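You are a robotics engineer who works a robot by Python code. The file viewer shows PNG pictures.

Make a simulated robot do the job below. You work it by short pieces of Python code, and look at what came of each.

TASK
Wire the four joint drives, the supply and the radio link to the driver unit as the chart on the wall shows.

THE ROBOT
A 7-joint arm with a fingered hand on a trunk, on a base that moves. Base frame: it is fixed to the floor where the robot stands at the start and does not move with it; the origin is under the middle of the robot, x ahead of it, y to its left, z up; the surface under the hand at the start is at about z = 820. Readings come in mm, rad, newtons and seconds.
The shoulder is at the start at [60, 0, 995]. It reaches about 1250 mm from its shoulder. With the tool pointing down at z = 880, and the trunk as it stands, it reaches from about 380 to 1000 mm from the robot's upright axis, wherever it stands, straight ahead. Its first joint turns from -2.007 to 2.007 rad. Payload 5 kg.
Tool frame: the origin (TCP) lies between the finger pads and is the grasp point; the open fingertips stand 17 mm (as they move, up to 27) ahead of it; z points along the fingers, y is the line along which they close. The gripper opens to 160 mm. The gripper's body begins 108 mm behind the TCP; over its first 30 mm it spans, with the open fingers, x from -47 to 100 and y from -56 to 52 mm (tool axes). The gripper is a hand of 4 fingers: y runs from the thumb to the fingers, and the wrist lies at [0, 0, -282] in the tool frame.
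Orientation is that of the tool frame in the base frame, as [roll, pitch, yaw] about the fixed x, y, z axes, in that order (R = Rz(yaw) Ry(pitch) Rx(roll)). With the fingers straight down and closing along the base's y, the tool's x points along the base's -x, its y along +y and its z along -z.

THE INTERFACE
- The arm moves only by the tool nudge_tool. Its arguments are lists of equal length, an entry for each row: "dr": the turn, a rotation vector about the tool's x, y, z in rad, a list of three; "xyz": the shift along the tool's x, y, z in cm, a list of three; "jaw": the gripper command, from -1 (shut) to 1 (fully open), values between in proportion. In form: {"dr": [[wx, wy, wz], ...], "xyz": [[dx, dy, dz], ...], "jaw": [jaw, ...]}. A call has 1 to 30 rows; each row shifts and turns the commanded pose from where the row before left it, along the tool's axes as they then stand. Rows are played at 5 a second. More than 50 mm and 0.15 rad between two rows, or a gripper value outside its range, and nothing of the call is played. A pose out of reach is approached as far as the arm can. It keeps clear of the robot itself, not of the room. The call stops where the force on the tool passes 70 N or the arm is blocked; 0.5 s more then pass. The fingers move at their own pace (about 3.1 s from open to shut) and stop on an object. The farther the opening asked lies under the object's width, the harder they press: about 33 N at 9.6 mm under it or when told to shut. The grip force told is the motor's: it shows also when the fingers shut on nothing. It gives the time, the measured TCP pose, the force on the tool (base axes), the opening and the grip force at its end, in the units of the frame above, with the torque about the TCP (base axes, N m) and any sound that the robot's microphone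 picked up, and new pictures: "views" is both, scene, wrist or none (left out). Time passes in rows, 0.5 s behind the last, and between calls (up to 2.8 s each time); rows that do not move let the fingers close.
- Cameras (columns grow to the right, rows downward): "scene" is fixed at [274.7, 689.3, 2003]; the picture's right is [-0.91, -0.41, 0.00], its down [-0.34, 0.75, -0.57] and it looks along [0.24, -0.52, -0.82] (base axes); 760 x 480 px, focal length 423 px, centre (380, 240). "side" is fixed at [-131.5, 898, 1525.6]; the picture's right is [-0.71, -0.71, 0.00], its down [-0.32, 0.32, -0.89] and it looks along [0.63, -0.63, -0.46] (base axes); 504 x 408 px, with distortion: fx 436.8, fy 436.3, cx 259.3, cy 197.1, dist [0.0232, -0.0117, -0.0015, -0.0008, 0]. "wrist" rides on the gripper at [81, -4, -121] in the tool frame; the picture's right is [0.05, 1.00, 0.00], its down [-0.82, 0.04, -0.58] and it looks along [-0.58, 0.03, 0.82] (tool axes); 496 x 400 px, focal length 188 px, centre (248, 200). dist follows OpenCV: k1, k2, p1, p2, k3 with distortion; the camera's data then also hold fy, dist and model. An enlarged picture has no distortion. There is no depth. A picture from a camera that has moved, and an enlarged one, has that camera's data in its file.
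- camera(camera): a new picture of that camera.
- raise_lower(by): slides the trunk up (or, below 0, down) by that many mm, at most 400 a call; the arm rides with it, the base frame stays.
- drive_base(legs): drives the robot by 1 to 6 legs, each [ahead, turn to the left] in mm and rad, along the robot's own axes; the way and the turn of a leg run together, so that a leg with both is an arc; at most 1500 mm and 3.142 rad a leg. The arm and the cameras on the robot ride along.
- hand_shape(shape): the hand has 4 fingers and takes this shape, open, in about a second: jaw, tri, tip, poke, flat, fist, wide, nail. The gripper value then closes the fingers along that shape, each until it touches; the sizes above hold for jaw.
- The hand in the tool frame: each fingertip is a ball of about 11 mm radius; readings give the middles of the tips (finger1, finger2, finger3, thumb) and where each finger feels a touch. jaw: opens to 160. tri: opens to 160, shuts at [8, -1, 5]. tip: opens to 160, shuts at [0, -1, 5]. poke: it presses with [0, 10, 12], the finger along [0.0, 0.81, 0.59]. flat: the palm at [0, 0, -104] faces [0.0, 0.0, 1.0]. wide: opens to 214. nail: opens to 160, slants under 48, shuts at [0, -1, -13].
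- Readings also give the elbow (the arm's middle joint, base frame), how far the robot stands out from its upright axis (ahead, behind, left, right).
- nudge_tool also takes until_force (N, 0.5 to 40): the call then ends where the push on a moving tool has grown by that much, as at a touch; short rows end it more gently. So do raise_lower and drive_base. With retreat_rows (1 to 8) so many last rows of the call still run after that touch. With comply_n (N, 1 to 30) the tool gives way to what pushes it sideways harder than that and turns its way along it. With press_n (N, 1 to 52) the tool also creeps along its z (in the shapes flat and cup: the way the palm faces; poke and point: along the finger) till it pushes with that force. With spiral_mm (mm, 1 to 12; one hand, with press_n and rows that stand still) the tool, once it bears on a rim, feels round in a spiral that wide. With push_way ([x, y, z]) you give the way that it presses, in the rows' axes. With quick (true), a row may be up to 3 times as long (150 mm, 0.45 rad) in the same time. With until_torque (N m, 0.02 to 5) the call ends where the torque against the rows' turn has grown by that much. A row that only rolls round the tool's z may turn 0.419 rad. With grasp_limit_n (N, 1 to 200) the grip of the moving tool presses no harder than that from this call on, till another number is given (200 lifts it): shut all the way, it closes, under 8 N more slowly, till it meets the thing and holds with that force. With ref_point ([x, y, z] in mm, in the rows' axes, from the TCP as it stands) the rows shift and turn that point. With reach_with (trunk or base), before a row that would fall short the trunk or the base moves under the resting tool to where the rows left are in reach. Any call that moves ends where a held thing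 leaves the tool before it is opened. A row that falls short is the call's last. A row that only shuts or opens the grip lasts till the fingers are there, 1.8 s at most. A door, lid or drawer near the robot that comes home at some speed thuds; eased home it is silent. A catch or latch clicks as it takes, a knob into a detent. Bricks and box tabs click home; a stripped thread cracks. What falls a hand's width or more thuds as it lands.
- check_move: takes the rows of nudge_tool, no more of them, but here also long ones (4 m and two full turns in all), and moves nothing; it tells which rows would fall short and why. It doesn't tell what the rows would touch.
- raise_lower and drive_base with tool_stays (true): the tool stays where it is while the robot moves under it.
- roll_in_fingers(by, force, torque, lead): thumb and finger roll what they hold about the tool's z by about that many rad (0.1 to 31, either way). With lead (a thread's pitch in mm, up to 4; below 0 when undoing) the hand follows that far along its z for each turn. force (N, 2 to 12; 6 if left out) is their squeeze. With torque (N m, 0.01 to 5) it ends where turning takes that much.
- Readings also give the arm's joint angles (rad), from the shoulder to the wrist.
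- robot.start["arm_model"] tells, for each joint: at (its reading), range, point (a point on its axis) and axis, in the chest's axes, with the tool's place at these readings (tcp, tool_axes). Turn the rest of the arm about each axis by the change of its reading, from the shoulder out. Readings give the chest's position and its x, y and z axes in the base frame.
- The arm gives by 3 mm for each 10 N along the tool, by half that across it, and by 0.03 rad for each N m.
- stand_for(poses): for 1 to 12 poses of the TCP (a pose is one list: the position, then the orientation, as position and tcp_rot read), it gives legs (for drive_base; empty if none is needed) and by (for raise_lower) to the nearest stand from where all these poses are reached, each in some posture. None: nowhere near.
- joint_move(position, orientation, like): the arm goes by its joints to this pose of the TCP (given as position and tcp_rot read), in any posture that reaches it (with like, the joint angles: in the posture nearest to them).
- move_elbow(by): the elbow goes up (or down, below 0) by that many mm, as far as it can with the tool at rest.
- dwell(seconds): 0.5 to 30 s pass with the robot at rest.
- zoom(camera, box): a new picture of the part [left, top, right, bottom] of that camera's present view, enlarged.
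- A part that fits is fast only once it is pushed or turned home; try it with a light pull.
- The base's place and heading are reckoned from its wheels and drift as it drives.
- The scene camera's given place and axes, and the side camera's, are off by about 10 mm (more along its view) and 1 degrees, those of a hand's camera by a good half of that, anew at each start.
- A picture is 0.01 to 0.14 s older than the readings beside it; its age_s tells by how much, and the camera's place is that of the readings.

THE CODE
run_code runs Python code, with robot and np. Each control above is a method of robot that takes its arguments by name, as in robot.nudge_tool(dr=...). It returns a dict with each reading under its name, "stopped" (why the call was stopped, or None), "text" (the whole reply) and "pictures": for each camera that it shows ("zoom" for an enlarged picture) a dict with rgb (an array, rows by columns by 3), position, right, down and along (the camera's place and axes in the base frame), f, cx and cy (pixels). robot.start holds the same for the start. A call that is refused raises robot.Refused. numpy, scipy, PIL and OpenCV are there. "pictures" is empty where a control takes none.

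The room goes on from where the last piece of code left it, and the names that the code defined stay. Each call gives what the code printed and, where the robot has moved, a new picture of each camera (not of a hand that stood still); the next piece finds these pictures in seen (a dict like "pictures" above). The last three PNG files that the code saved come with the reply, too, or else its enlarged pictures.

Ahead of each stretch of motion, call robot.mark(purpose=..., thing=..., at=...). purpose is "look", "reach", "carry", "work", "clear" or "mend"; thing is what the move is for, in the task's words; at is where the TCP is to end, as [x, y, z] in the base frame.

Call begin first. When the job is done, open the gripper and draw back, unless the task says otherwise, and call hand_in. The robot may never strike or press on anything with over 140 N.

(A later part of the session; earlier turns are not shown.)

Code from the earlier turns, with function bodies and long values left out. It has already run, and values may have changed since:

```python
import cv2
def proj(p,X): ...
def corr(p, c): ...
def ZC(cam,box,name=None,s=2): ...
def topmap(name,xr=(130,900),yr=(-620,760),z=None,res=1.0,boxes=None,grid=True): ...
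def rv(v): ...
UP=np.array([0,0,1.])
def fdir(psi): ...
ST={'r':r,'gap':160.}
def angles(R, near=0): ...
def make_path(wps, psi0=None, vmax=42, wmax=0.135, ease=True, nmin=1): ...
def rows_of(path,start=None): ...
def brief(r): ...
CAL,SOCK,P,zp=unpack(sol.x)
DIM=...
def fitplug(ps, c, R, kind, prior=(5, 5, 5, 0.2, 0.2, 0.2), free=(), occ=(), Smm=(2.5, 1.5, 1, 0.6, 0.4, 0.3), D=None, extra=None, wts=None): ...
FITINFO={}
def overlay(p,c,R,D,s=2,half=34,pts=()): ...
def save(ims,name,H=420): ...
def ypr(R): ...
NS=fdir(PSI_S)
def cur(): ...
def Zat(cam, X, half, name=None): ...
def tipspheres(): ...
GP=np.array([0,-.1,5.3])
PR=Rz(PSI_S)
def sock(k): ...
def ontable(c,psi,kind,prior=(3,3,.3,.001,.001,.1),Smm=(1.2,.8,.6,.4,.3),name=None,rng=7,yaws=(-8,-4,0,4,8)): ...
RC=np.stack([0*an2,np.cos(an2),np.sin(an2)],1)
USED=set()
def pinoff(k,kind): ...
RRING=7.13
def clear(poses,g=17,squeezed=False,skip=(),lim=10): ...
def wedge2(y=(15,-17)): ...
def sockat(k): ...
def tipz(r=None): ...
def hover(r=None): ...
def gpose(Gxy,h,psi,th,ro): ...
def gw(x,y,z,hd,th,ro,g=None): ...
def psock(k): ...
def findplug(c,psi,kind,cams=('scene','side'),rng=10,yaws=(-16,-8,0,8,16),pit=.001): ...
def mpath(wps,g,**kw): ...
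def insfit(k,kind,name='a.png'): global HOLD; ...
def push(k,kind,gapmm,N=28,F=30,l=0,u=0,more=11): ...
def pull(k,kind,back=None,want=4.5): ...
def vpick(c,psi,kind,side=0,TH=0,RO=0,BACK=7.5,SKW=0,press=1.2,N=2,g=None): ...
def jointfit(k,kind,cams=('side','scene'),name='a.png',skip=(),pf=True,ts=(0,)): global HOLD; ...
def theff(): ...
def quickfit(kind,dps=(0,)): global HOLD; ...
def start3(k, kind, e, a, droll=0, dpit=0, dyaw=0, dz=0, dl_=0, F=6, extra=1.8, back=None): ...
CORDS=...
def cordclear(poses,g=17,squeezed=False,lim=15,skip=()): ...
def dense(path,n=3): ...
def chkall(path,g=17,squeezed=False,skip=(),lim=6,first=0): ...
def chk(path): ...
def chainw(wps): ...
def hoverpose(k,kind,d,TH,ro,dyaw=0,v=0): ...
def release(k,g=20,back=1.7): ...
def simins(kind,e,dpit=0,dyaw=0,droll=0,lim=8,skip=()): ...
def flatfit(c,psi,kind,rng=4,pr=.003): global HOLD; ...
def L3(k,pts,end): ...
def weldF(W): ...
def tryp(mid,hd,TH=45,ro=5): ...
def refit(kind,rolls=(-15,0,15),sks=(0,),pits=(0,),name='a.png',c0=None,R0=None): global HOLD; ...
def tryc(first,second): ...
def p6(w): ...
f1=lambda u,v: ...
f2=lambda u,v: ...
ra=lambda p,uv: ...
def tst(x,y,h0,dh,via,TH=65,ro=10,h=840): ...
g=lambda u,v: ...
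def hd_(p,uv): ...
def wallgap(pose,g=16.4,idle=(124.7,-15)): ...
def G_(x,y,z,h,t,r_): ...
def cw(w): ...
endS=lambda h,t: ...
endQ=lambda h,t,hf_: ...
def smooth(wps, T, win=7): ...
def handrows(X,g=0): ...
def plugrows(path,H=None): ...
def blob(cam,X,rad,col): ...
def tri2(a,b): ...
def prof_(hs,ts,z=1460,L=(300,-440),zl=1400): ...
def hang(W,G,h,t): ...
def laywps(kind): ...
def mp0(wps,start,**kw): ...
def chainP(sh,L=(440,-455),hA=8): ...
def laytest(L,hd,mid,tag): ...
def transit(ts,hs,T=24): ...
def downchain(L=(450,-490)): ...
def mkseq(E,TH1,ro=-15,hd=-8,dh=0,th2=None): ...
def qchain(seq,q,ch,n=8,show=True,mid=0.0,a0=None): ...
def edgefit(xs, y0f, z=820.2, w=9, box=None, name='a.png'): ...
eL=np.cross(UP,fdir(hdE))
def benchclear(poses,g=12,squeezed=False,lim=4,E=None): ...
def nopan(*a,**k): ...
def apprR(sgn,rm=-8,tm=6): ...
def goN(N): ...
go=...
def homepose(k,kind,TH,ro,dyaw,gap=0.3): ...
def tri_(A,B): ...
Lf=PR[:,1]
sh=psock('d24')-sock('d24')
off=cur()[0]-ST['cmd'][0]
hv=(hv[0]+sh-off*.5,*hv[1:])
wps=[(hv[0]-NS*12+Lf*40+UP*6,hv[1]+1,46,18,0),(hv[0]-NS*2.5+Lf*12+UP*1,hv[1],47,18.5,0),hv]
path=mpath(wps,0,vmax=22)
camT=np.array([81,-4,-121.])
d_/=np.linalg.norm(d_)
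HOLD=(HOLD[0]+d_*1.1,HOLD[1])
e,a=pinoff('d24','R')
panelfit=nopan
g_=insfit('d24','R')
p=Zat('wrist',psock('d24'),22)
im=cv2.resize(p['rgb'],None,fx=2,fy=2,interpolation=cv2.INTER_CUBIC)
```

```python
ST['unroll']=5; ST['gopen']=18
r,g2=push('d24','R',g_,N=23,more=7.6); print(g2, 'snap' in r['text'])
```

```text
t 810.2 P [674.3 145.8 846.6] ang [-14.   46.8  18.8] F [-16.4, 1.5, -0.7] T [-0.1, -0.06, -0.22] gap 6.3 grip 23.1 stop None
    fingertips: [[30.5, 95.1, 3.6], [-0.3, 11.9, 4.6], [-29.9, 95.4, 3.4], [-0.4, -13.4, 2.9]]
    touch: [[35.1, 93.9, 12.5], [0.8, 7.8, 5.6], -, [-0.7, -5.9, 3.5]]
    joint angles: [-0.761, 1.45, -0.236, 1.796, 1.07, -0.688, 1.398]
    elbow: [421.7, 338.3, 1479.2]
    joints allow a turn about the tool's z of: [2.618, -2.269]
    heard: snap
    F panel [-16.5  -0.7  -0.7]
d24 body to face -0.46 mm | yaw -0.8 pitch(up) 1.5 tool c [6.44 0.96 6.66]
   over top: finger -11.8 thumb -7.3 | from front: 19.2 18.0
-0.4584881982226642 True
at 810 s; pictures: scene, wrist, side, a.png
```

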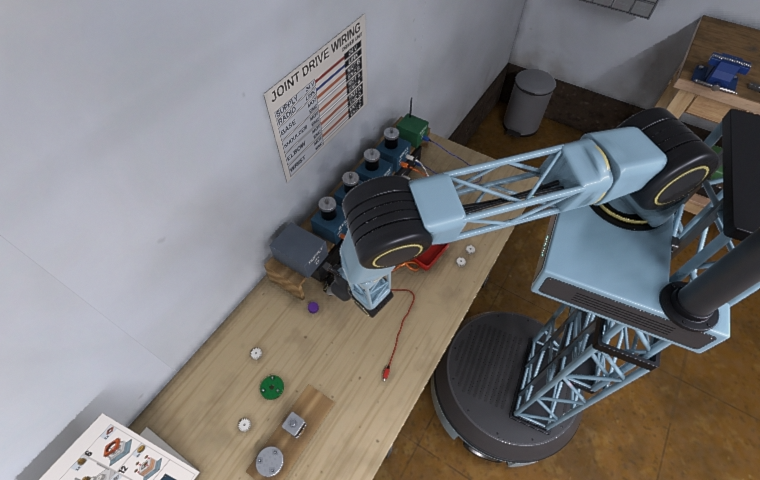

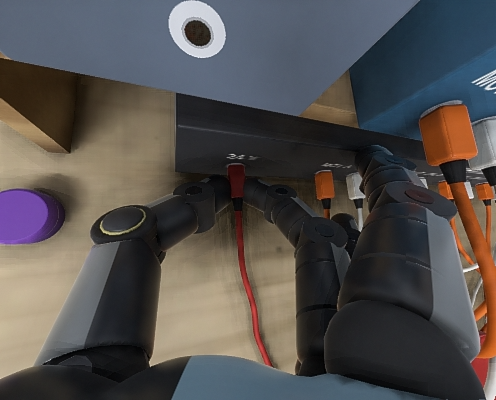

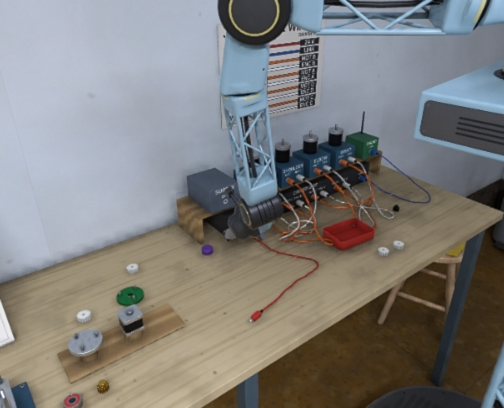

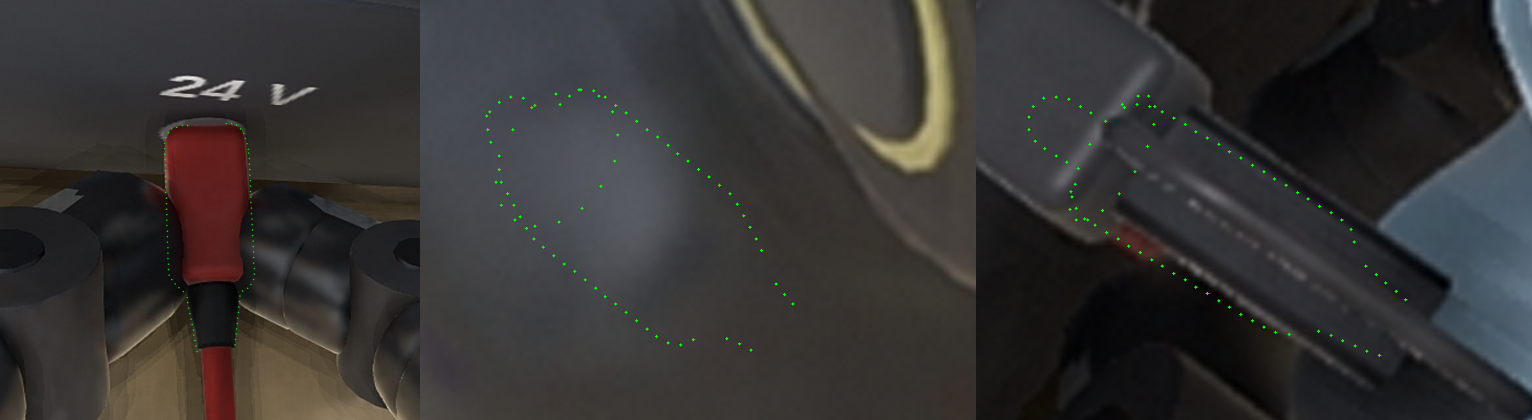

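```python
F_,im=pull('d24','R',back=9.0)
if F_<2: F_,im=pull('d24','R',back=(3.2-F_)*.42)
save([im,Zat('wrist',psock('d24')-NS*6,20)['rgb']],'b.png',480)
```

```text
t 811.5 back 9.0 pull [ 0.9  0.5 -1.1] []
d24 body to face 0.59 mm | yaw 1.7 pitch(up) 1.4 tool c [6.65 0.24 7.91]
t 812.8 back 1.0 pull [2.7 0.4 0.1] []
d24 body to face 0.48 mm | yaw 1.9 pitch(up) 2.5 tool c [6.68 0.23 8.19]
at 813 s; pictures: scene, wrist, side, b.png
```

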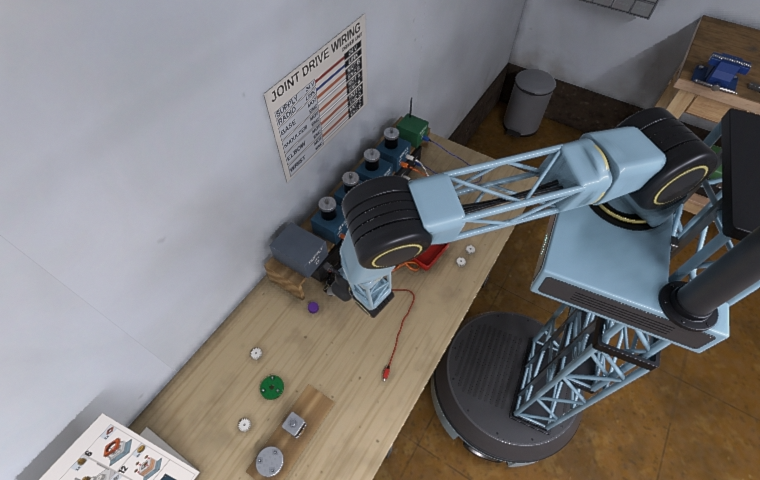

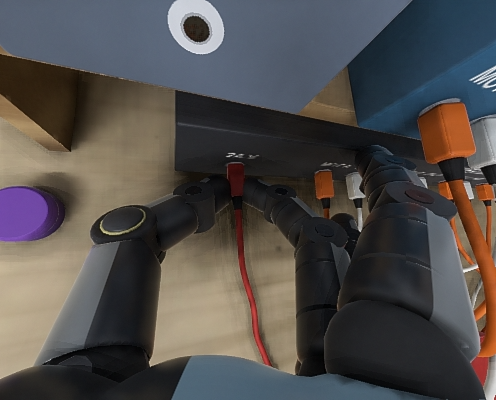

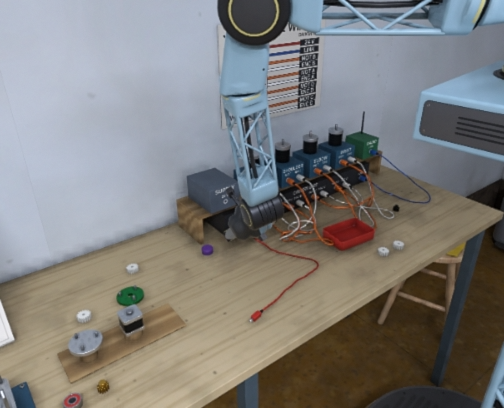

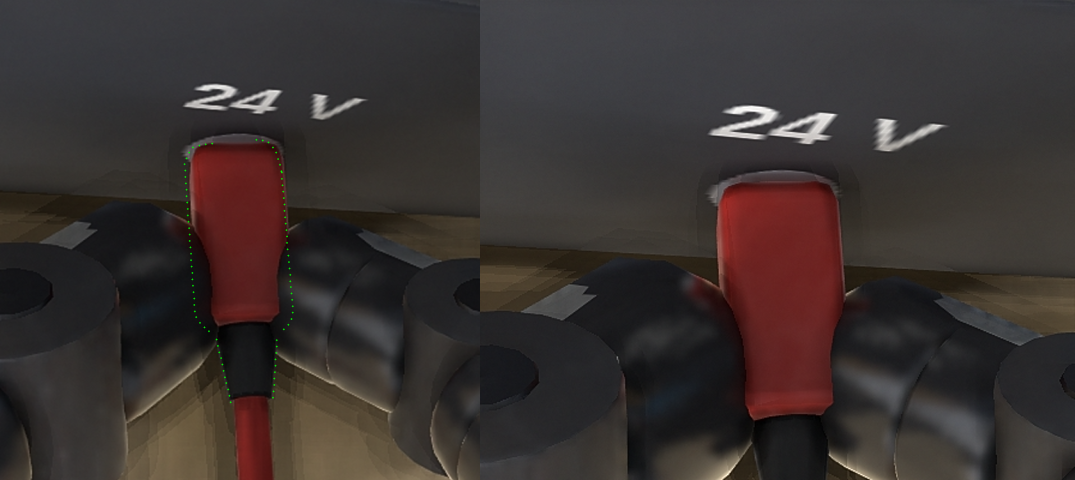

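```python
r=release('d24',g=18,back=1.4); USED.add('d24'); ST['cmd']=cur(); brief(r)
im=Zat('wrist',psock('d24')-NS*6,20)['rgb']
cL,psL,ims=findplug((398,362),88,'R',rng=10); save([im]+ims,'b.png',450)
topmap('a.png',(230,700),(40,480),res=.5)
```

```text
t 813.9 P [672.6 145.7 847.5] ang [-13.7  46.6  13.6] F [-1.2, -0.6, -0.1] T [-0.01, 0.04, 0.04] gap 19.5 grip 0.0 stop None
    fingertips: [[30.8, 122.5, -11.6], [0.2, 21.0, 6.1], [-28.9, 122.9, -13.3], [0.1, -22.3, 4.5]]
    joint angles: [-0.709, 1.431, -0.204, 1.838, 0.918, -0.73, 1.545]
    elbow: [437.4, 319.5, 1487.8]
    joints allow a turn about the tool's z of: [2.443, -2.269]
found [397.8 364.7 825.9] [95.5 -0.  -0. ]
at 814 s; pictures: scene, wrist, side, b.png, a.png
```

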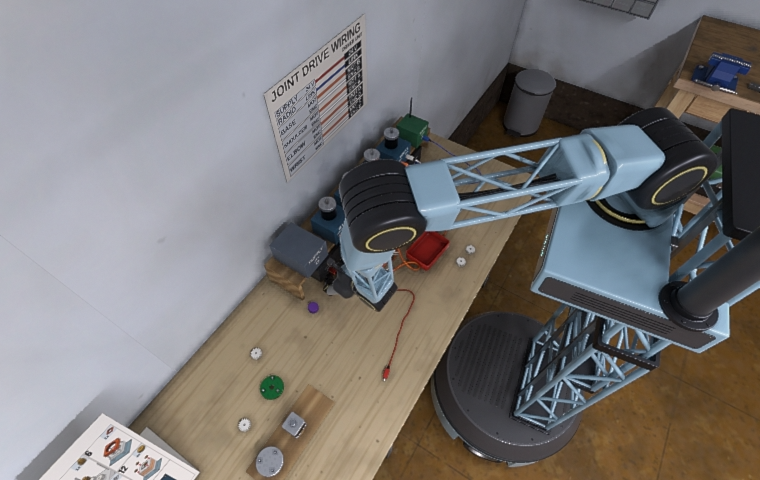

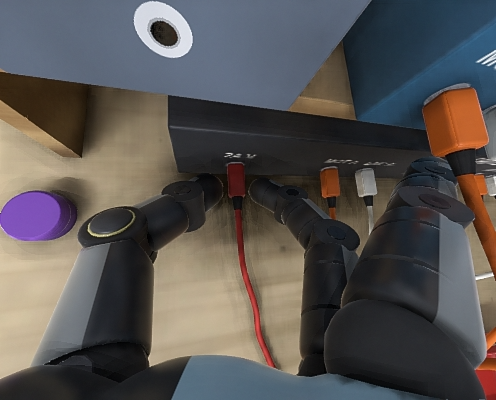

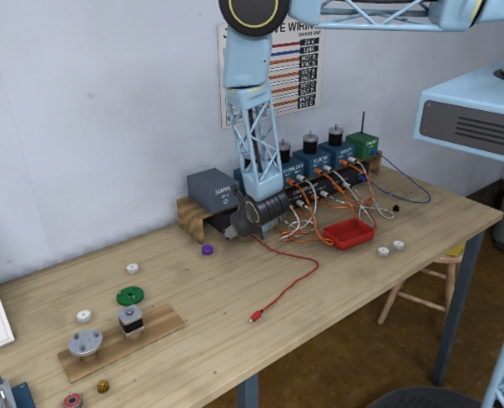

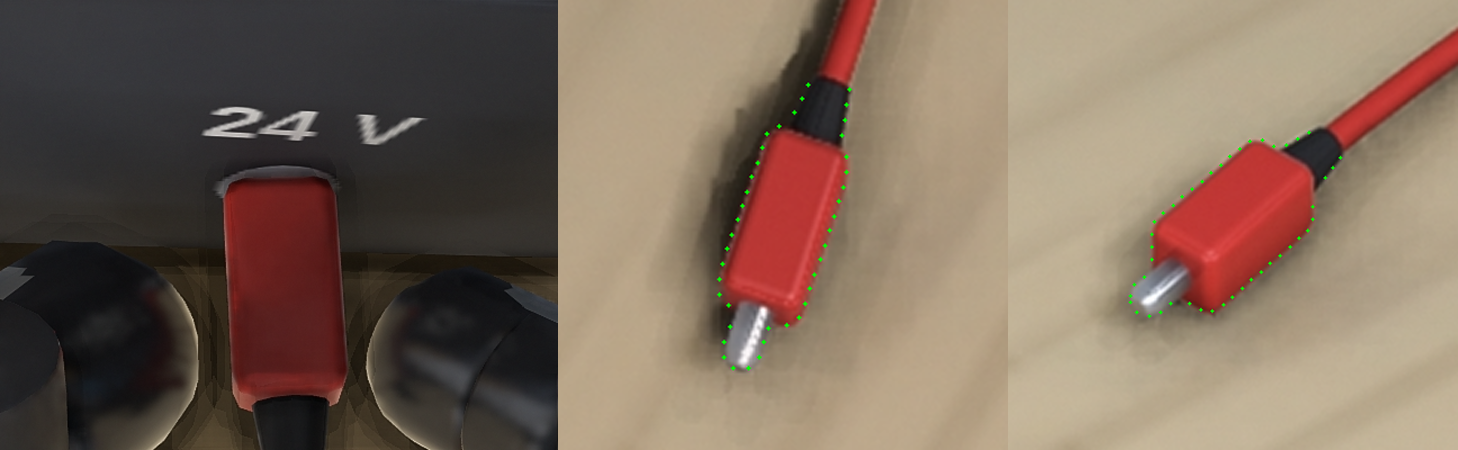

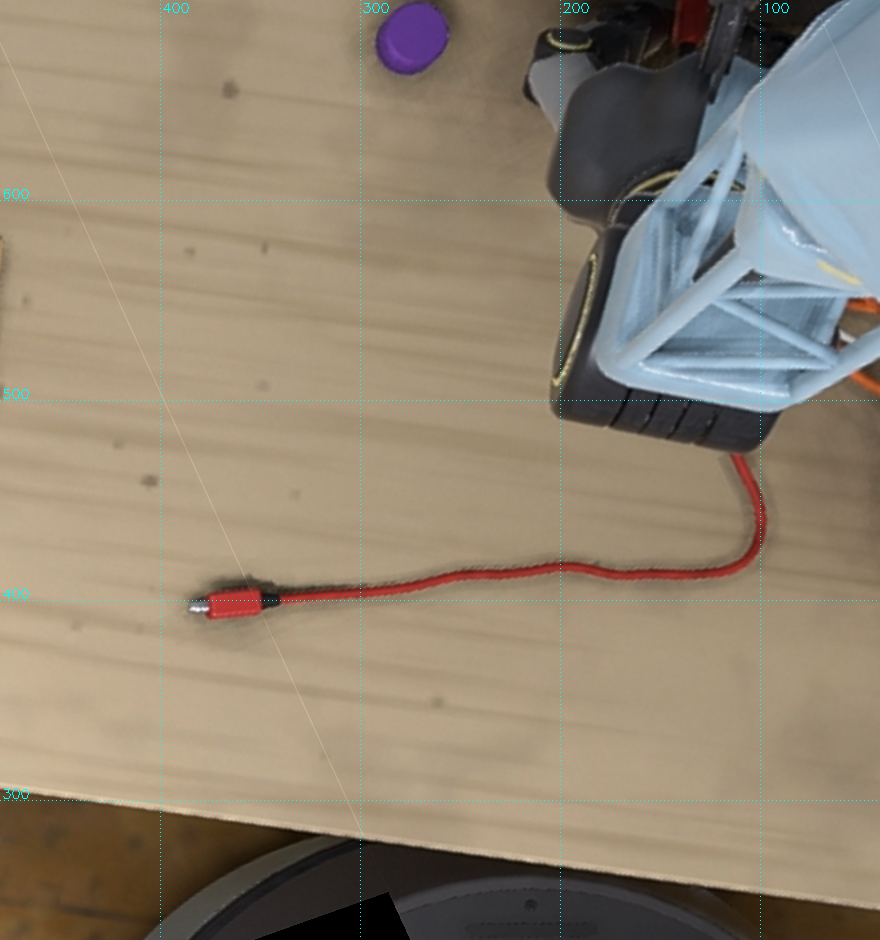

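```python
CORDS['R1']=np.array([[662,147,845],[630,149,840],[590,147,830],[540,135,824],[475,113,823],[440,98,823],[415,115,823],[412,200,823],[405,300,823]],float)
P0,R0=cur(); a0=angles(R0); G0=cL-fdir(psL)*7; ch=np.array(ST['r']['chest position']); q=np.array(ST['r']['joint angles'])
appr=[(P0-NS*14+UP*7,a0[0],47,9,18),(P0-NS*24+UP*17+Lf*8,a0[0]+1,46,5,18),(P0-NS*36+UP*30+Lf*62,a0[0]+8,42,4,18),gw(520,300,915,35,22,2,17),gw(G0[0]+22,G0[1]-4,890,psL-12,4,1,16.4),gw(G0[0],G0[1],862,psL,0,1,16.4)]
path=make_path(appr); chkall(path,g=19,lim=8); print(chk(path))
for ye in (300,340,380):
  xe=282+(ye-300)*.137+3
  for TH1 in (50,58):
    seq=appr+[gw(G0[0],G0[1],833,psL,0,1,16.4),gw(G0[0],G0[1],833,psL,0,1,5),gw(xe,ye,835,82,0,27,5),gw(xe,ye,828,82,TH1/2,27,5),gw(xe,ye,828,82,TH1,27,5),gw(400,300,900,50,40,20,5),gw(560,240,950,10,42,25,5),gw(650,188,938,-10,45,28,5),gw(690,183,938,-10,45,28,5)]
    print(ye,TH1,cw(seq))
print(qchain(seq,q,ch,show=False)[2:].round(2))
```

```text
19 rows {'table/tnail': 5.3, 'table/ttip': 8.0, 'd24/ftip': 4.2, 'd24/ttip': -1.1, 'd24boot/ftip': 5.3, 'd24boot/ttip': 2.5, 'BMboot/f1': 6.6, 'driver/tnail': 5.1} {'BMc/f1': -6.0, 'R1/ftip': 6.9, 'R1/ttip': 6.4}
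every row is in reach
300 50 every row is in reach
300 58 every row is in reach
340 50 every row is in reach
340 58 every row is in reach
380 50 every row is in reach
380 58 every row is in reach
[[  -0.66    1.32   -0.11    1.97    0.62   -0.77    1.72    0.    446.72  298.43 1545.42]
 [  -0.6     1.11   -0.02    2.17    0.02   -0.52    1.54    0.    437.79  264.51 1643.23]
 [  -0.76    1.12   -0.01    2.06   -0.35   -0.12    1.22    0.    394.18  321.42 1638.5 ]
 [  -0.86    1.18   -0.05    2.02   -0.41   -0.08    1.15    0.    368.43  359.41 1611.09]
 [  -0.86    1.24   -0.05    1.98   -0.4    -0.1     1.15    0.    371.4   367.62 1582.13]
 [  -0.86    1.24   -0.05    1.98   -0.4    -0.1     1.15    0.    371.4   367.62 1582.13]
 [  -1.73    1.4    -0.39    2.1     0.32   -0.25    1.47    0.    -10.04  494.87 1507.29]
 [  -1.67    1.57   -0.32    2.24    0.26   -1.08    1.58    0.     16.75  497.92 1419.12]
 [  -1.63    1.89   -0.34    2.14    0.33   -1.78    1.68    0.     38.43  461.59 1266.93]
 [  -1.4     1.48   -0.34    2.37    0.29   -1.19    1.85    0.    152.46  491.08 1464.87]
 [  -1.31    1.33   -0.5     2.16    0.72   -0.53    1.77    0.    200.7   471.91 1542.25]
 [  -1.42    1.6    -0.82    1.91    1.15   -0.01    1.67    0.    160.39  487.63 1419.37]
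 [  -1.36    1.61   -0.86    1.85    1.13    0.01    1.65    0.    190.57  479.21 1411.04]]
at 814 s; pictures: scene, wrist, side
```

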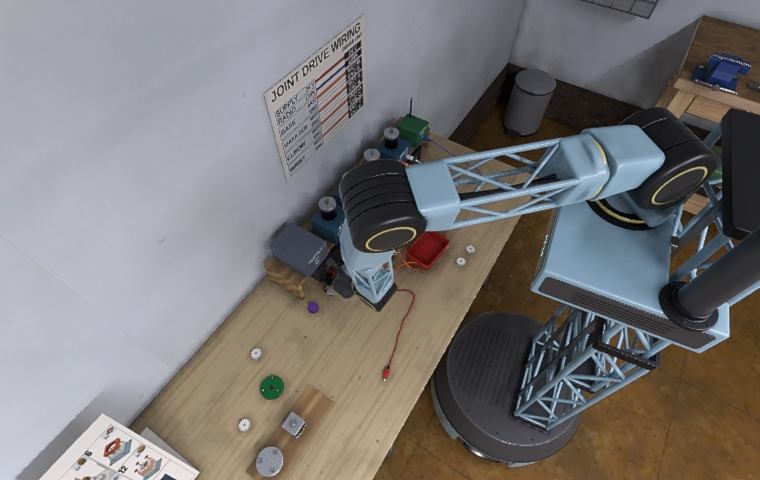

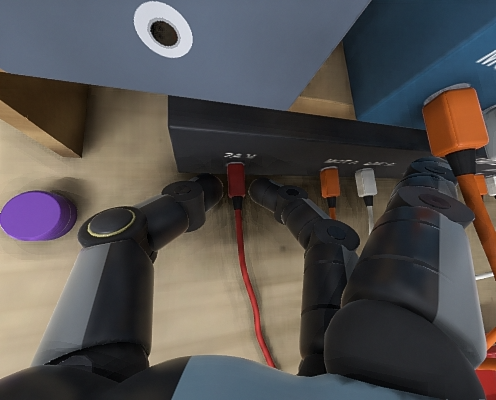

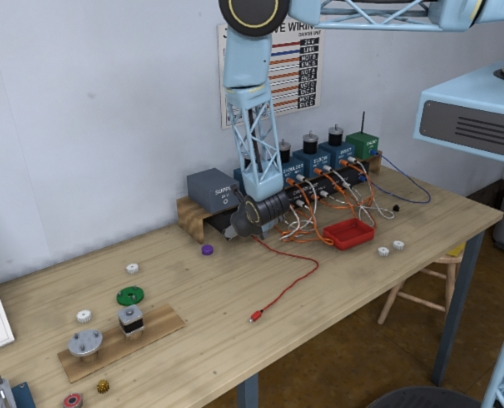

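```python
best=None
for ro_ in (0,3,6):
  for th_ in (47,53):
    ap=[(P0-NS*14+UP*6,a0[0],47+(th_-47)*.5,(13+ro_)/2,18),(P0-NS*27+UP*13+Lf*9,a0[0],th_,ro_,18),(P0-NS*38+UP*15+Lf*58,a0[0]+4,th_,ro_,18),gw(535,285,900,32,26,2,17),gw(G0[0]+22,G0[1]-4,888,psL-12,4,1,16.4),gw(G0[0],G0[1],862,psL,0,1,16.4)]
    pth=make_path(ap); D=dense(pth); cc_=cordclear(D,19,False,lim=8); c_=clear(D,g=19,lim=5)
    print(ro_,th_,{str(k):v for k,v in cc_.items()},{str(k):v for k,v in c_.items() if 'd24' not in k})
    s_=min([v for k,v in cc_.items()]+[v for k,v in c_.items() if 'd24' not in k]+[9])
    if best is None or s_>best[0]: best=(s_,ap,pth)
print(best[0])
```

```text
0 47 {'BMc/f1': -1.7, 'dMAc/f3': 1.9, 'R1/ttip': 7.1, 'R1/ftip': -0.5} {'table/tnail': 4.6, 'driver/tnail': 4.0}
0 53 {'BMc/f1': -1.6, 'dMAc/f3': -1.9, 'R1/ttip': 6.9, 'R1/ftip': 1.0} {'table/tnail': 4.6, 'driver/tnail': 3.7}
3 47 {'BMc/f1': -2.0, 'dMAc/f3': 7.8, 'R1/ttip': 7.2, 'R1/ftip': 0.7} {'table/tnail': 4.8, 'driver/tnail': 4.4}
3 53 {'BMc/f1': -1.8, 'dMAc/f3': 4.7, 'R1/ttip': 7.1, 'R1/ftip': 1.1} {'table/tnail': 4.8, 'driver/tnail': 4.1}
6 47 {'BMc/f1': -3.0, 'R1/ttip': 6.3, 'R1/ftip': 1.7} {}
6 53 {'BMc/f1': -2.1, 'R1/ttip': 6.9, 'R1/ftip': 2.4} {'table/tnail': 5.0, 'driver/tnail': 4.6}
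-1.7
at 814 s; pictures: none, as the robot has not moved
```

```python
ro_,th_=5,51
ap=[(P0-NS*14+UP*6,a0[0],49,9,18),(P0-NS*27+UP*13.5+Lf*9,a0[0],th_,ro_,18),(P0-NS*38+UP*16+Lf*58,a0[0]+4,th_,ro_,18),gw(535,285,900,32,26,2,17),gw(G0[0]+22,G0[1]-4,888,psL-12,4,1,16.4),gw(G0[0],G0[1],862,psL,0,1,16.4)]
path=make_path(ap)
robot.mark(purpose='reach',thing='second plug of the red lead',at=[round(G0[0]),round(G0[1]),838])
r=go(path)
cL,psL,im=ontable(cL,psL,'R',rng=8); save([im],'a.png',450)
base=corr(ST['wpic'],CAL['wrist'])
```

```text
20 rows: every row is in reach
t 818.4 P [398.7 356.9 868. ] ang [95.5  0.1  1. ] F [-0.2, 0.2, -0.9] T [-0.01, 0.02, -0.01] gap 16.7 grip 0.0 stop None
    fingertips: [[29.9, 124.6, -15.3], [0.4, 19.1, 6.5], [-30.3, 124.6, -13.5], [0.4, -21.1, 4.1]]
    joint angles: [-0.864, 1.178, -0.061, 2.026, -0.527, -0.091, 1.271]
    elbow: [364.6, 361.1, 1613.7]
    joints allow a turn about the tool's z of: [4.189, -5.585]
    off aim [0.65 0.84 1.15] [ 0.28 -0.16  0.01]
on table [400.65 363.72 825.79] [95.2  0.   0. ]
at 818 s; pictures: scene, wrist, side, a.png
```

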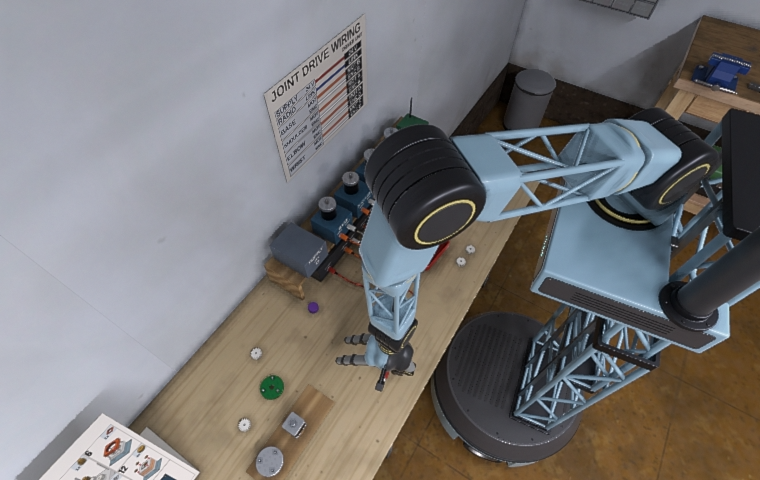

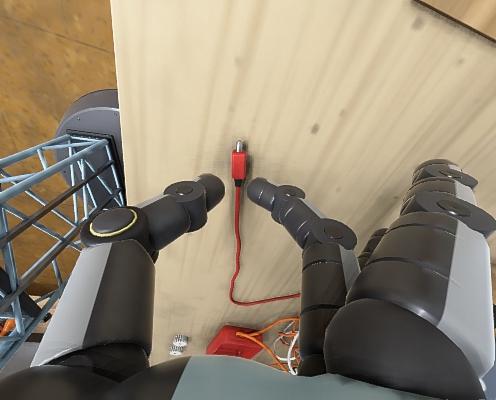

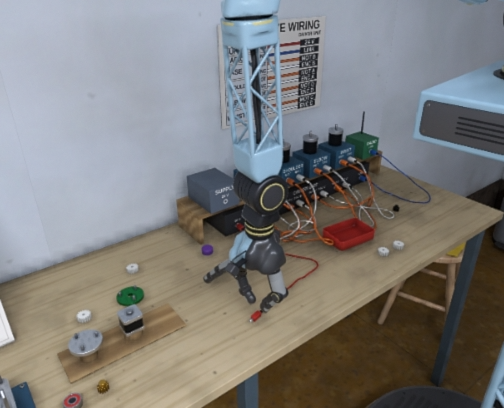

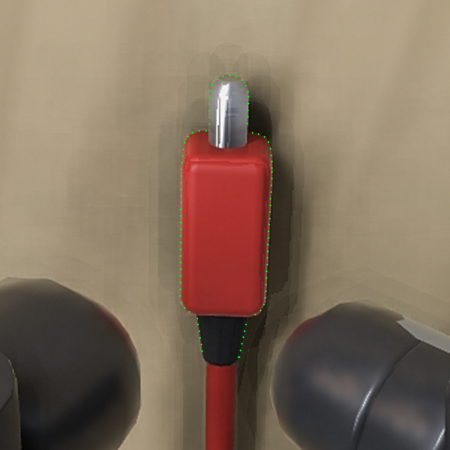

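```python
def edgefit2(ys,x0f,z=819.4,w=8):
    X=np.array([[x0f(y),y,z] for y in ys]); base=corr(ST['wpic'],CAL['wrist']); uv=proj(base,X); lo=uv.min(0)-22; hi=uv.max(0)+22
    c=(lo+hi)/2; hv=min(200,max((hi-lo)[1]/2,(hi-lo)[0]/2*400/496,34)); hu=hv*496/400; c=np.clip(c,[hu,hv],[496-hu,400-hv])
    p=ZC('wrist',[int(round(v)) for v in (c[0]-hu,c[1]-hv,c[0]+hu,c[1]+hv)]); I=p['rgb'].astype(np.float32); out=[]; im=p['rgb'].copy()
    for y in ys:
        xs=x0f(y)+np.arange(-w,w,.1); Q=np.array([[x,y,z] for x in xs]); u=(proj(p,Q)-.5).astype(np.float32)
        C=cv2.remap(I,u[None,:,0],u[None,:,1],cv2.INTER_LINEAR)[0]; d=np.linalg.norm(C[6:]-C[:-6],axis=1); i=d.argmax()+3
        out.append((y,xs[i],d.max())); cv2.circle(im,tuple(int(v) for v in u[i]+.5),1,(0,255,0),-1)
    out=np.array(out); k=np.polyfit(out[:,0],out[:,1],1)
    for _ in range(4): m=np.abs(np.polyval(k,out[:,0])-out[:,1])<max(.4,1.5*np.median(np.abs(np.polyval(k,out[:,0])-out[:,1]))); k=np.polyfit(out[m,0],out[m,1],1)
    print('edge: heading %.2f, x at y=330: %.2f, n %d/%d'%(90-np.degrees(np.arctan(k[0])),np.polyval(k,330),m.sum(),len(ys))); return k,im
kF,imE=edgefit2(np.arange(290,440,8.),lambda y:284+(y-300)*.14); off1=cur()[0]-ST['cmd'][0]
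ST['pitched']=None
cc,RR,im1=vpick(cL,psL,'R',side=.4,RO=1,BACK=7,N=3)
kF2,imE2=edgefit2(np.arange(330,440,7.),lambda y:np.polyval(kF,y),w=6); print(off1,cur()[0]-ST['cmd'][0])
save([im1,imE,imE2],'a.png',450)
```

```text
edge: heading 81.86, x at y=330: 289.98, n 17/19
9 rows: every row is in reach
t 821.1 P [400.5 355.9 839.4] ang [95.3  0.1  0.8] F [-1.4, -0.3, 4.5] T [-0.01, 0.2, -0.01] gap 11.5 grip 3.2 stop None
    mean force: [-1.51, -0.75, 5.06]
    fingertips: [[30.3, 111.3, -5.3], [0.5, 13.9, 6.7], [-29.6, 113.4, -6.2], [-0.6, -19.9, 3.8]]
    touch: [-, [-0.5, 4.9, 6.2], -, [-1.6, -17.1, 14.9]]
    joint angles: [-0.864, 1.241, -0.065, 1.981, -0.517, -0.106, 1.262]
    elbow: [374.7, 367.6, 1580.4]
    joints allow a turn about the tool's z of: [4.189, -5.061]
    off aim [-0.38 -1.14  3.  ] [0.2  0.15 0.16]
   tip heights f1 25.8 f2 12.2 f3 26.5 thumb 14.6
plug [398.3 361.6 826.5] [95.9 -0.1 -0.1] tool c [ 6.72 -1.28 12.36] h by touch [-0.4, 11.1]
   over top: finger -0.0 thumb 1.6 | from front: 19.9 19.6
edge: heading 81.79, x at y=330: 290.00, n 16/16
[0.6537 0.8419 1.1458] [-0.3766 -1.1428  3.0005]
at 821 s; pictures: scene, wrist, side, a.png
```

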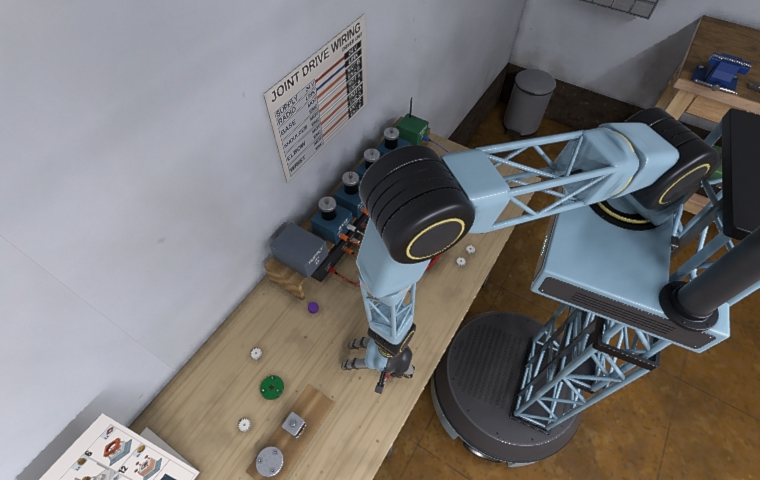

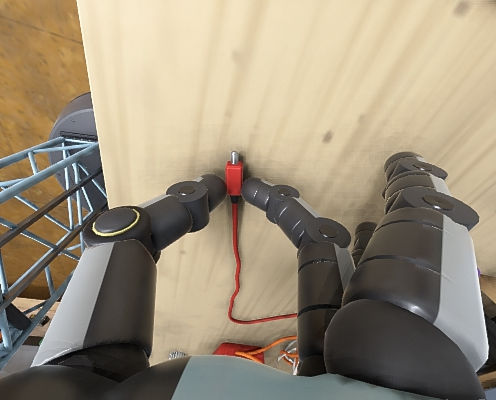

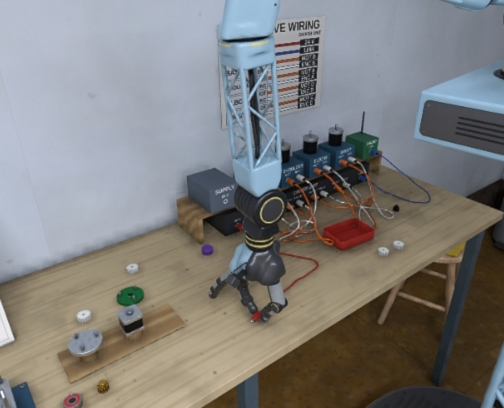

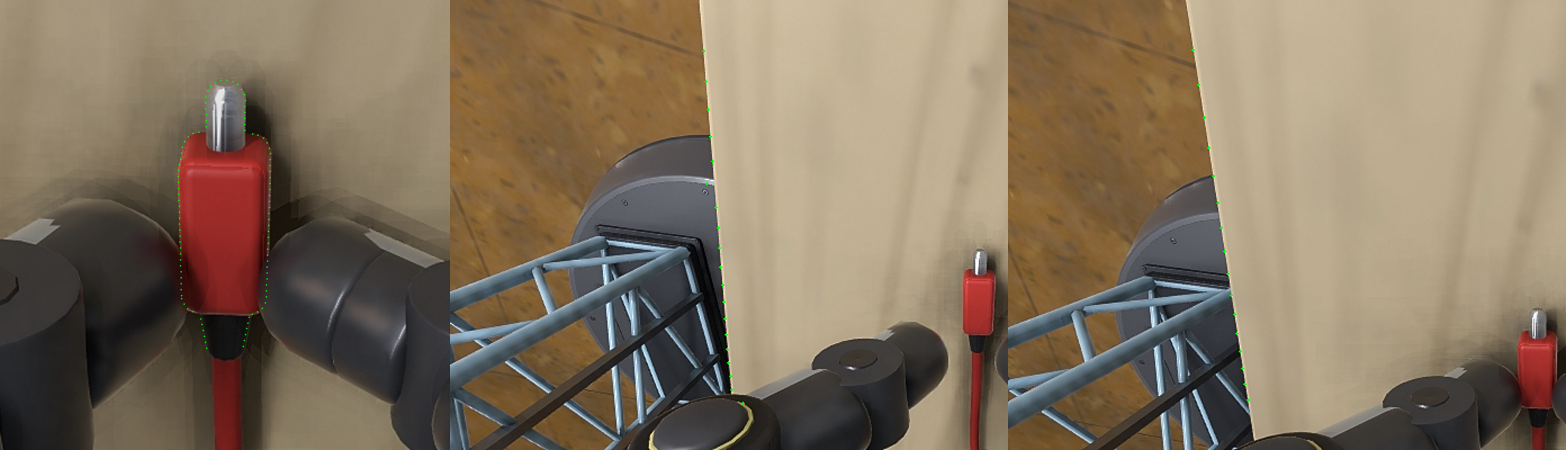

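```python
G,hd,TH,RO0,hfin=ST['G']; hdE=81.8; roE=27; eL=-np.cross(UP,fdir(hdE)); E0=np.array([290.1-.144*12,318.,0.])
A=E0+eL*3.4; A[2]=G[2]; n=6; w=np.r_[.3,np.ones(n-1),.65,.15]; fr=np.cumsum(w)/w.sum(); lift=26
hs=np.r_[hfin+(lift-hfin)*.5,hfin+(lift-hfin)*.88,np.full(n-3,lift),lift-1.5,lift-4,lift-7]
ros=RO0+(roE-RO0)*np.clip((fr-.1)/.9,0,1)
path=[(*gpose(G,hfin+2.8,hd,TH,RO0),5)]+[(*gpose(G+(A-G)*f_,h,hd+(hdE-hd)*f_,TH,r_),5) for f_,h,r_ in zip(fr,hs,ros)]
path+=[(*gpose(A,h,hdE,TH,roE),5) for h in (15.2,11.8,11.8)]
bc=[benchclear([q_[:2]],lim=3) for q_ in path]; print([{str(k):v for k,v in b.items()} for b in bc]); print(hfin,cur()[0])
rw=rows_of(path,ST['cmd']); print(np.linalg.norm(rw['dr'],axis=1).round(3),np.linalg.norm(rw['xyz'],axis=1).round(1))
assert all(min(b.values(),default=9)>-.5 for b in bc[2:])
robot.mark(purpose='carry',thing='second plug of the red lead: to the bench edge to seat the pinch',at=path[-1][0].round().tolist())
r=go(path,grasp_limit_n=2.3); tipz(); ST['G']=(A,hdE,0,roE,11.8)
c1,R1=refit('R',rolls=(-12,0,12))
kF3,im=edgefit2(np.arange(352,420,5.),lambda y:np.polyval(kF2,y),z=820,w=5); save([im],'b.png',500)
print('plug centre inside the edge by',(c1[0]-np.polyval(kF3,c1[1]))*np.cos(np.radians(8)))
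```

```text
[{'tnail': -0.9, 'ftip': 2.3, 'ttip': 1.2}, {}, {}, {}, {}, {}, {}, {}, {}, {'ttip': 2.8}, {'ttip': 1.5}, {'ttip': 1.5}]
10.384657232622168 [400.0655 354.9808 838.8861]
[0.    0.012 0.069 0.091 0.091 0.091 0.091 0.059 0.014 0.    0.    0.   ] [0.3 0.8 2.  1.9 1.9 1.9 1.9 1.3 0.4 0.4 0.3 0. ]
12 rows: every row is in reach
t 823.8 P [289.8 317.8 837.8] ang [81.6  0.3 27. ] F [0.2, 1.2, 3.0] T [0.02, 0.02, 0.03] gap 11.8 grip 2.3 stop None
    fingertips: [[30.0, 113.4, -5.5], [-0.3, 15.7, 6.3], [-29.6, 113.4, -6.2], [-0.6, -17.5, 2.9]]
    touch: [-, [-0.3, 6.1, 6.3], -, [1.4, -6.8, 5.4]]
    joint angles: [-1.573, 1.389, -0.255, 2.203, 0.515, -0.454, 1.199]
    elbow: [64.1, 498.8, 1510.3]
    joints allow a turn about the tool's z of: [3.316, -0.698]
    off aim [1.97 0.37 2.05] [ 0.28 -0.02  0.04]
   tip heights f1 75.1 f2 20.1 f3 75.4 thumb 8.1
score 0.63 [297.5 323.8 825.8] [ 87.   -6.7 -25.4] th -8.1 skew 1.7   over top: finger 2.8 thumb 3.8 | from front: 18.7 17.4
edge: heading 81.88, x at y=330: 290.71, n 13/14
plug centre inside the edge by 7.627685515718914
at 824 s; pictures: scene, wrist, side, a.png, b.png
```

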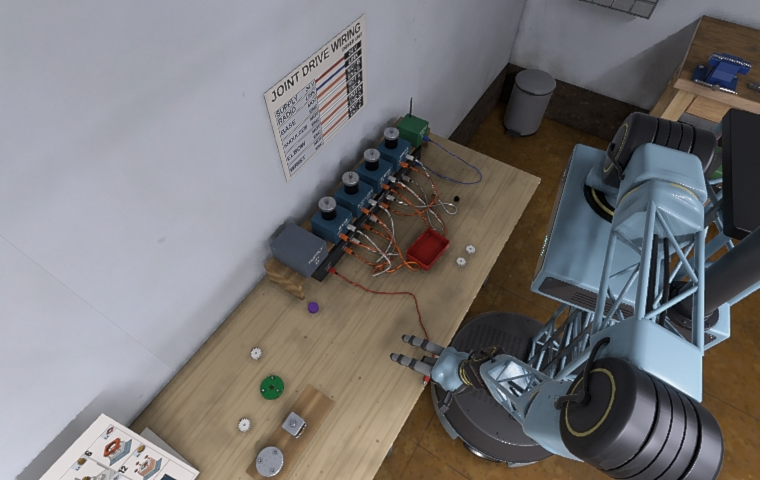

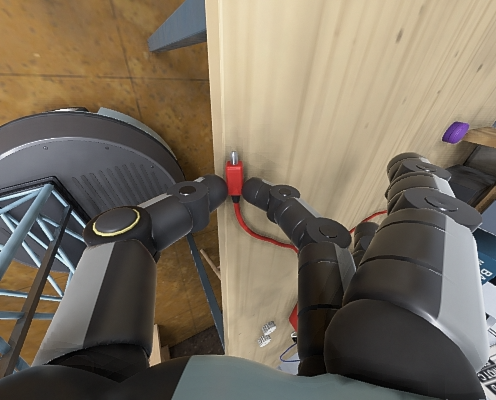

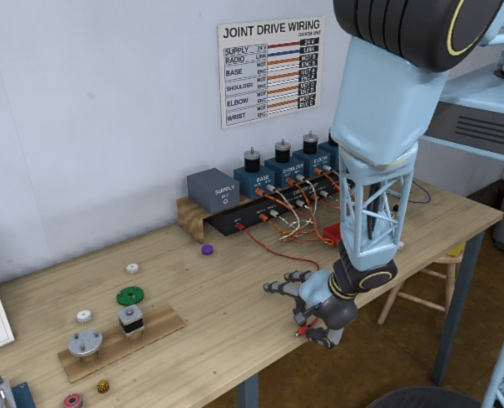

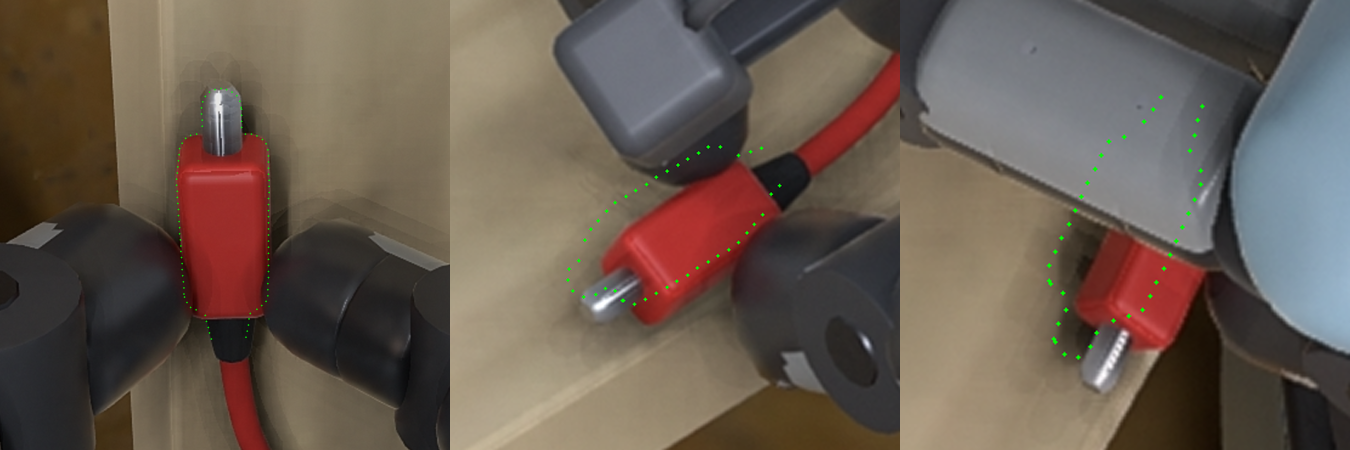

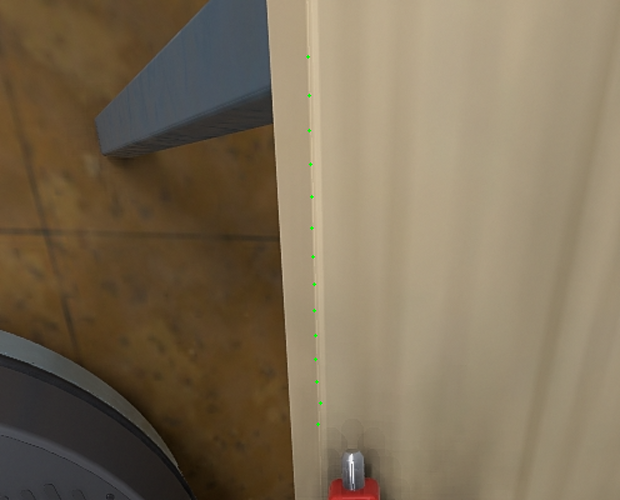

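```python
def restfit(c0,R0,kind,zt=820.2):
    global HOLD
    P_,R_=cur(); p=Zat('wrist',c0,36); occ=tipspheres(); K=np.array([[a*12.2,b*3.8,c*3.8] for a in (-1,1) for b in (-1,1) for c in (-1,1)]); res=[]
    ex=lambda c,R: np.array([((c+K@R.T)[:,2].min()-2.7-zt)/.03])
    d_=p['position']-c0; d_/=np.linalg.norm(d_)
    for pt in (-4,0,4):
      for rl in (-8,0,8):
        Rq=R0@rv(np.radians([rl,pt,0])); cq=c0-d_*ex(c0,Rq)[0]*.03/d_[2]
        c1,R1,_=fitplug([p],cq,Rq,kind,prior=(2,2,2,.12,.1,.1),occ=occ,Smm=(1.3,.9,.6,.4),extra=ex)
        _,C,E,wg,sc=FITINFO['obs'][0]; s_=(wg*np.exp(-(np.abs(((C[:,4:6]-E)*C[:,6:8]).sum(1))/sc/.2)**2)).sum()/len(C); res.append((s_,c1,R1))
    s_,c1,R1=max(res,key=lambda t:t[0]); HOLD=(R_.T@(c1-P_),R_.T@R1); print('score %.2f'%s_,c1.round(1),ypr(R1).round(1),'th %.1f skew %.1f'%(theff(),np.degrees(np.arcsin(-HOLD[1][1,0]))),end=''); wedge2()
    save([overlay(p,c1,R1,DIM[kind])]+[overlay(Zat(cam,c1,25),c1,R1,DIM[kind]) for cam in ('side','scene')],'a.png',450); return c1,R1
c1,R1=restfit(c1,R1,'R'); inside=lambda X: (X[0]-(np.polyval(kF3,X[1])-.6))*np.cos(np.radians(8))
print('centre',inside(c1),'rear',inside(c1-R1[:,0]*12),'front',inside(c1+R1[:,0]*12)); P_,R_=cur(); T=P_+np.array(ST['r']['fingertips'])@R_.T; print([round(inside(t),1) for t in T],hover())
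```

```text
score 0.63 [296.9 324.7 828. ] [ 85.1  -0.1 -25. ] th -1.4 skew 3.0   over top: finger -0.1 thumb 0.8 | from front: 20.9 19.1
centre 7.456709619186349 rear 8.13273050247615 front 6.780688735896548
[np.float64(101.6), np.float64(19.8), np.float64(101.2), np.float64(-11.3)] [0.3, 2.2]
at 824 s; pictures: a.png
```

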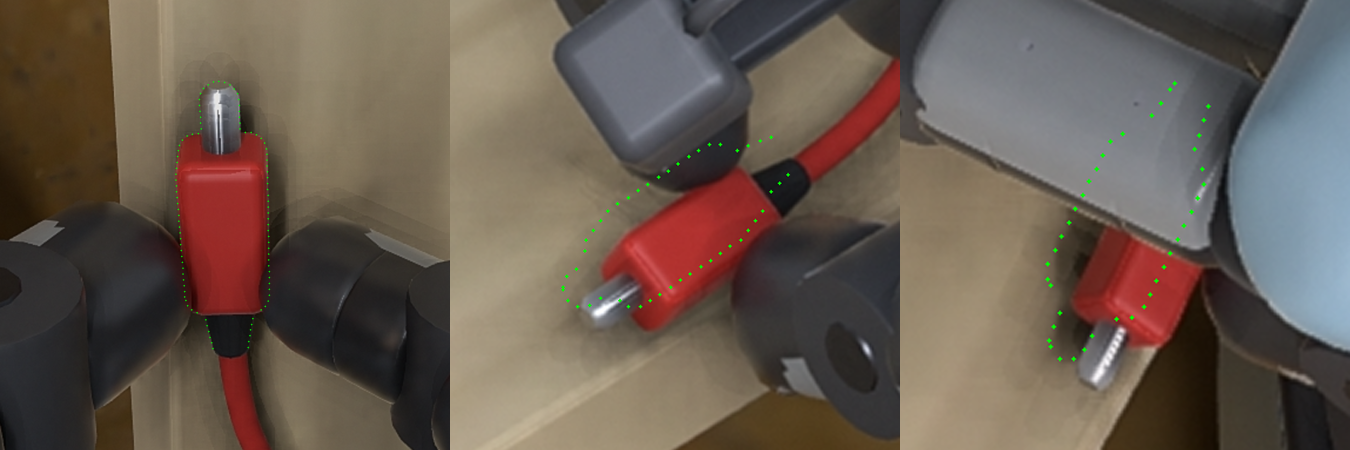

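```python
P0,R0=ST['cmd']; sh_=5.0; robot.mark(purpose='work',thing='second plug of the red lead: seat the pinch deeper',at=(P0-eL*sh_+R0[:,2]*6.8).round().tolist())
path=[(P0-eL*a+UP*b+R0[:,2]*c,R0,5) for a,b,c in ((1.8,.9,0),(sh_,.8,0),(sh_,0,2),(sh_,0,4.6),(sh_,0,6.8),(sh_,0,6.8))]
r=go(path); tipz(); Gc=path[-1][0]+R0@GP; ST['G']=(Gc,hdE,0,roE,Gc[2]-820.2)
c1,R1=restfit(c1-eL*sh_,R1,'R')
kF3,im=edgefit2(np.arange(352,420,5.),lambda y:np.polyval(kF2,y),z=820,w=4)
print('centre',inside(c1),'rear',inside(c1-R1[:,0]*12),'front',inside(c1+R1[:,0]*12),hover())
```

```text
6 rows: every row is in reach
t 825.0 P [285.  317.1 834.2] ang [81.7  0.2 26.8] F [-1.5, -0.6, 2.7] T [-0.03, 0.05, 0.02] gap 11.9 grip 1.8 stop None
    fingertips: [[30.0, 113.4, -5.5], [-0.3, 15.7, 6.3], [-29.6, 113.4, -6.2], [-0.6, -17.5, 2.9]]
    touch: [-, [-1.3, 7.7, 4.3], -, [0.9, -6.7, 5.5]]
    joint angles: [-1.576, 1.4, -0.25, 2.196, 0.524, -0.456, 1.199]
    elbow: [60.8, 500.5, 1503.6]
    joints allow a turn about the tool's z of: [3.316, -0.698]
    off aim [ 0.21 -0.82  3.35] [ 0.32 -0.13 -0.06]
   tip heights f1 70.6 f2 15.4 f3 70.8 thumb 3.3
score 0.64 [290.6 324.6 827.7] [ 87.7   0.3 -16.7] th -2.1 skew 5.6   over top: finger -3.0 thumb -6.7 | from front: 22.1 18.9
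edge: heading 81.78, x at y=330: 290.75, n 14/14
centre 1.2330234374827231 rear 2.4691131808948428 front -0.0030663059293403374 [-0.5, 0.6]
at 825 s; pictures: scene, wrist, side, a.png
```

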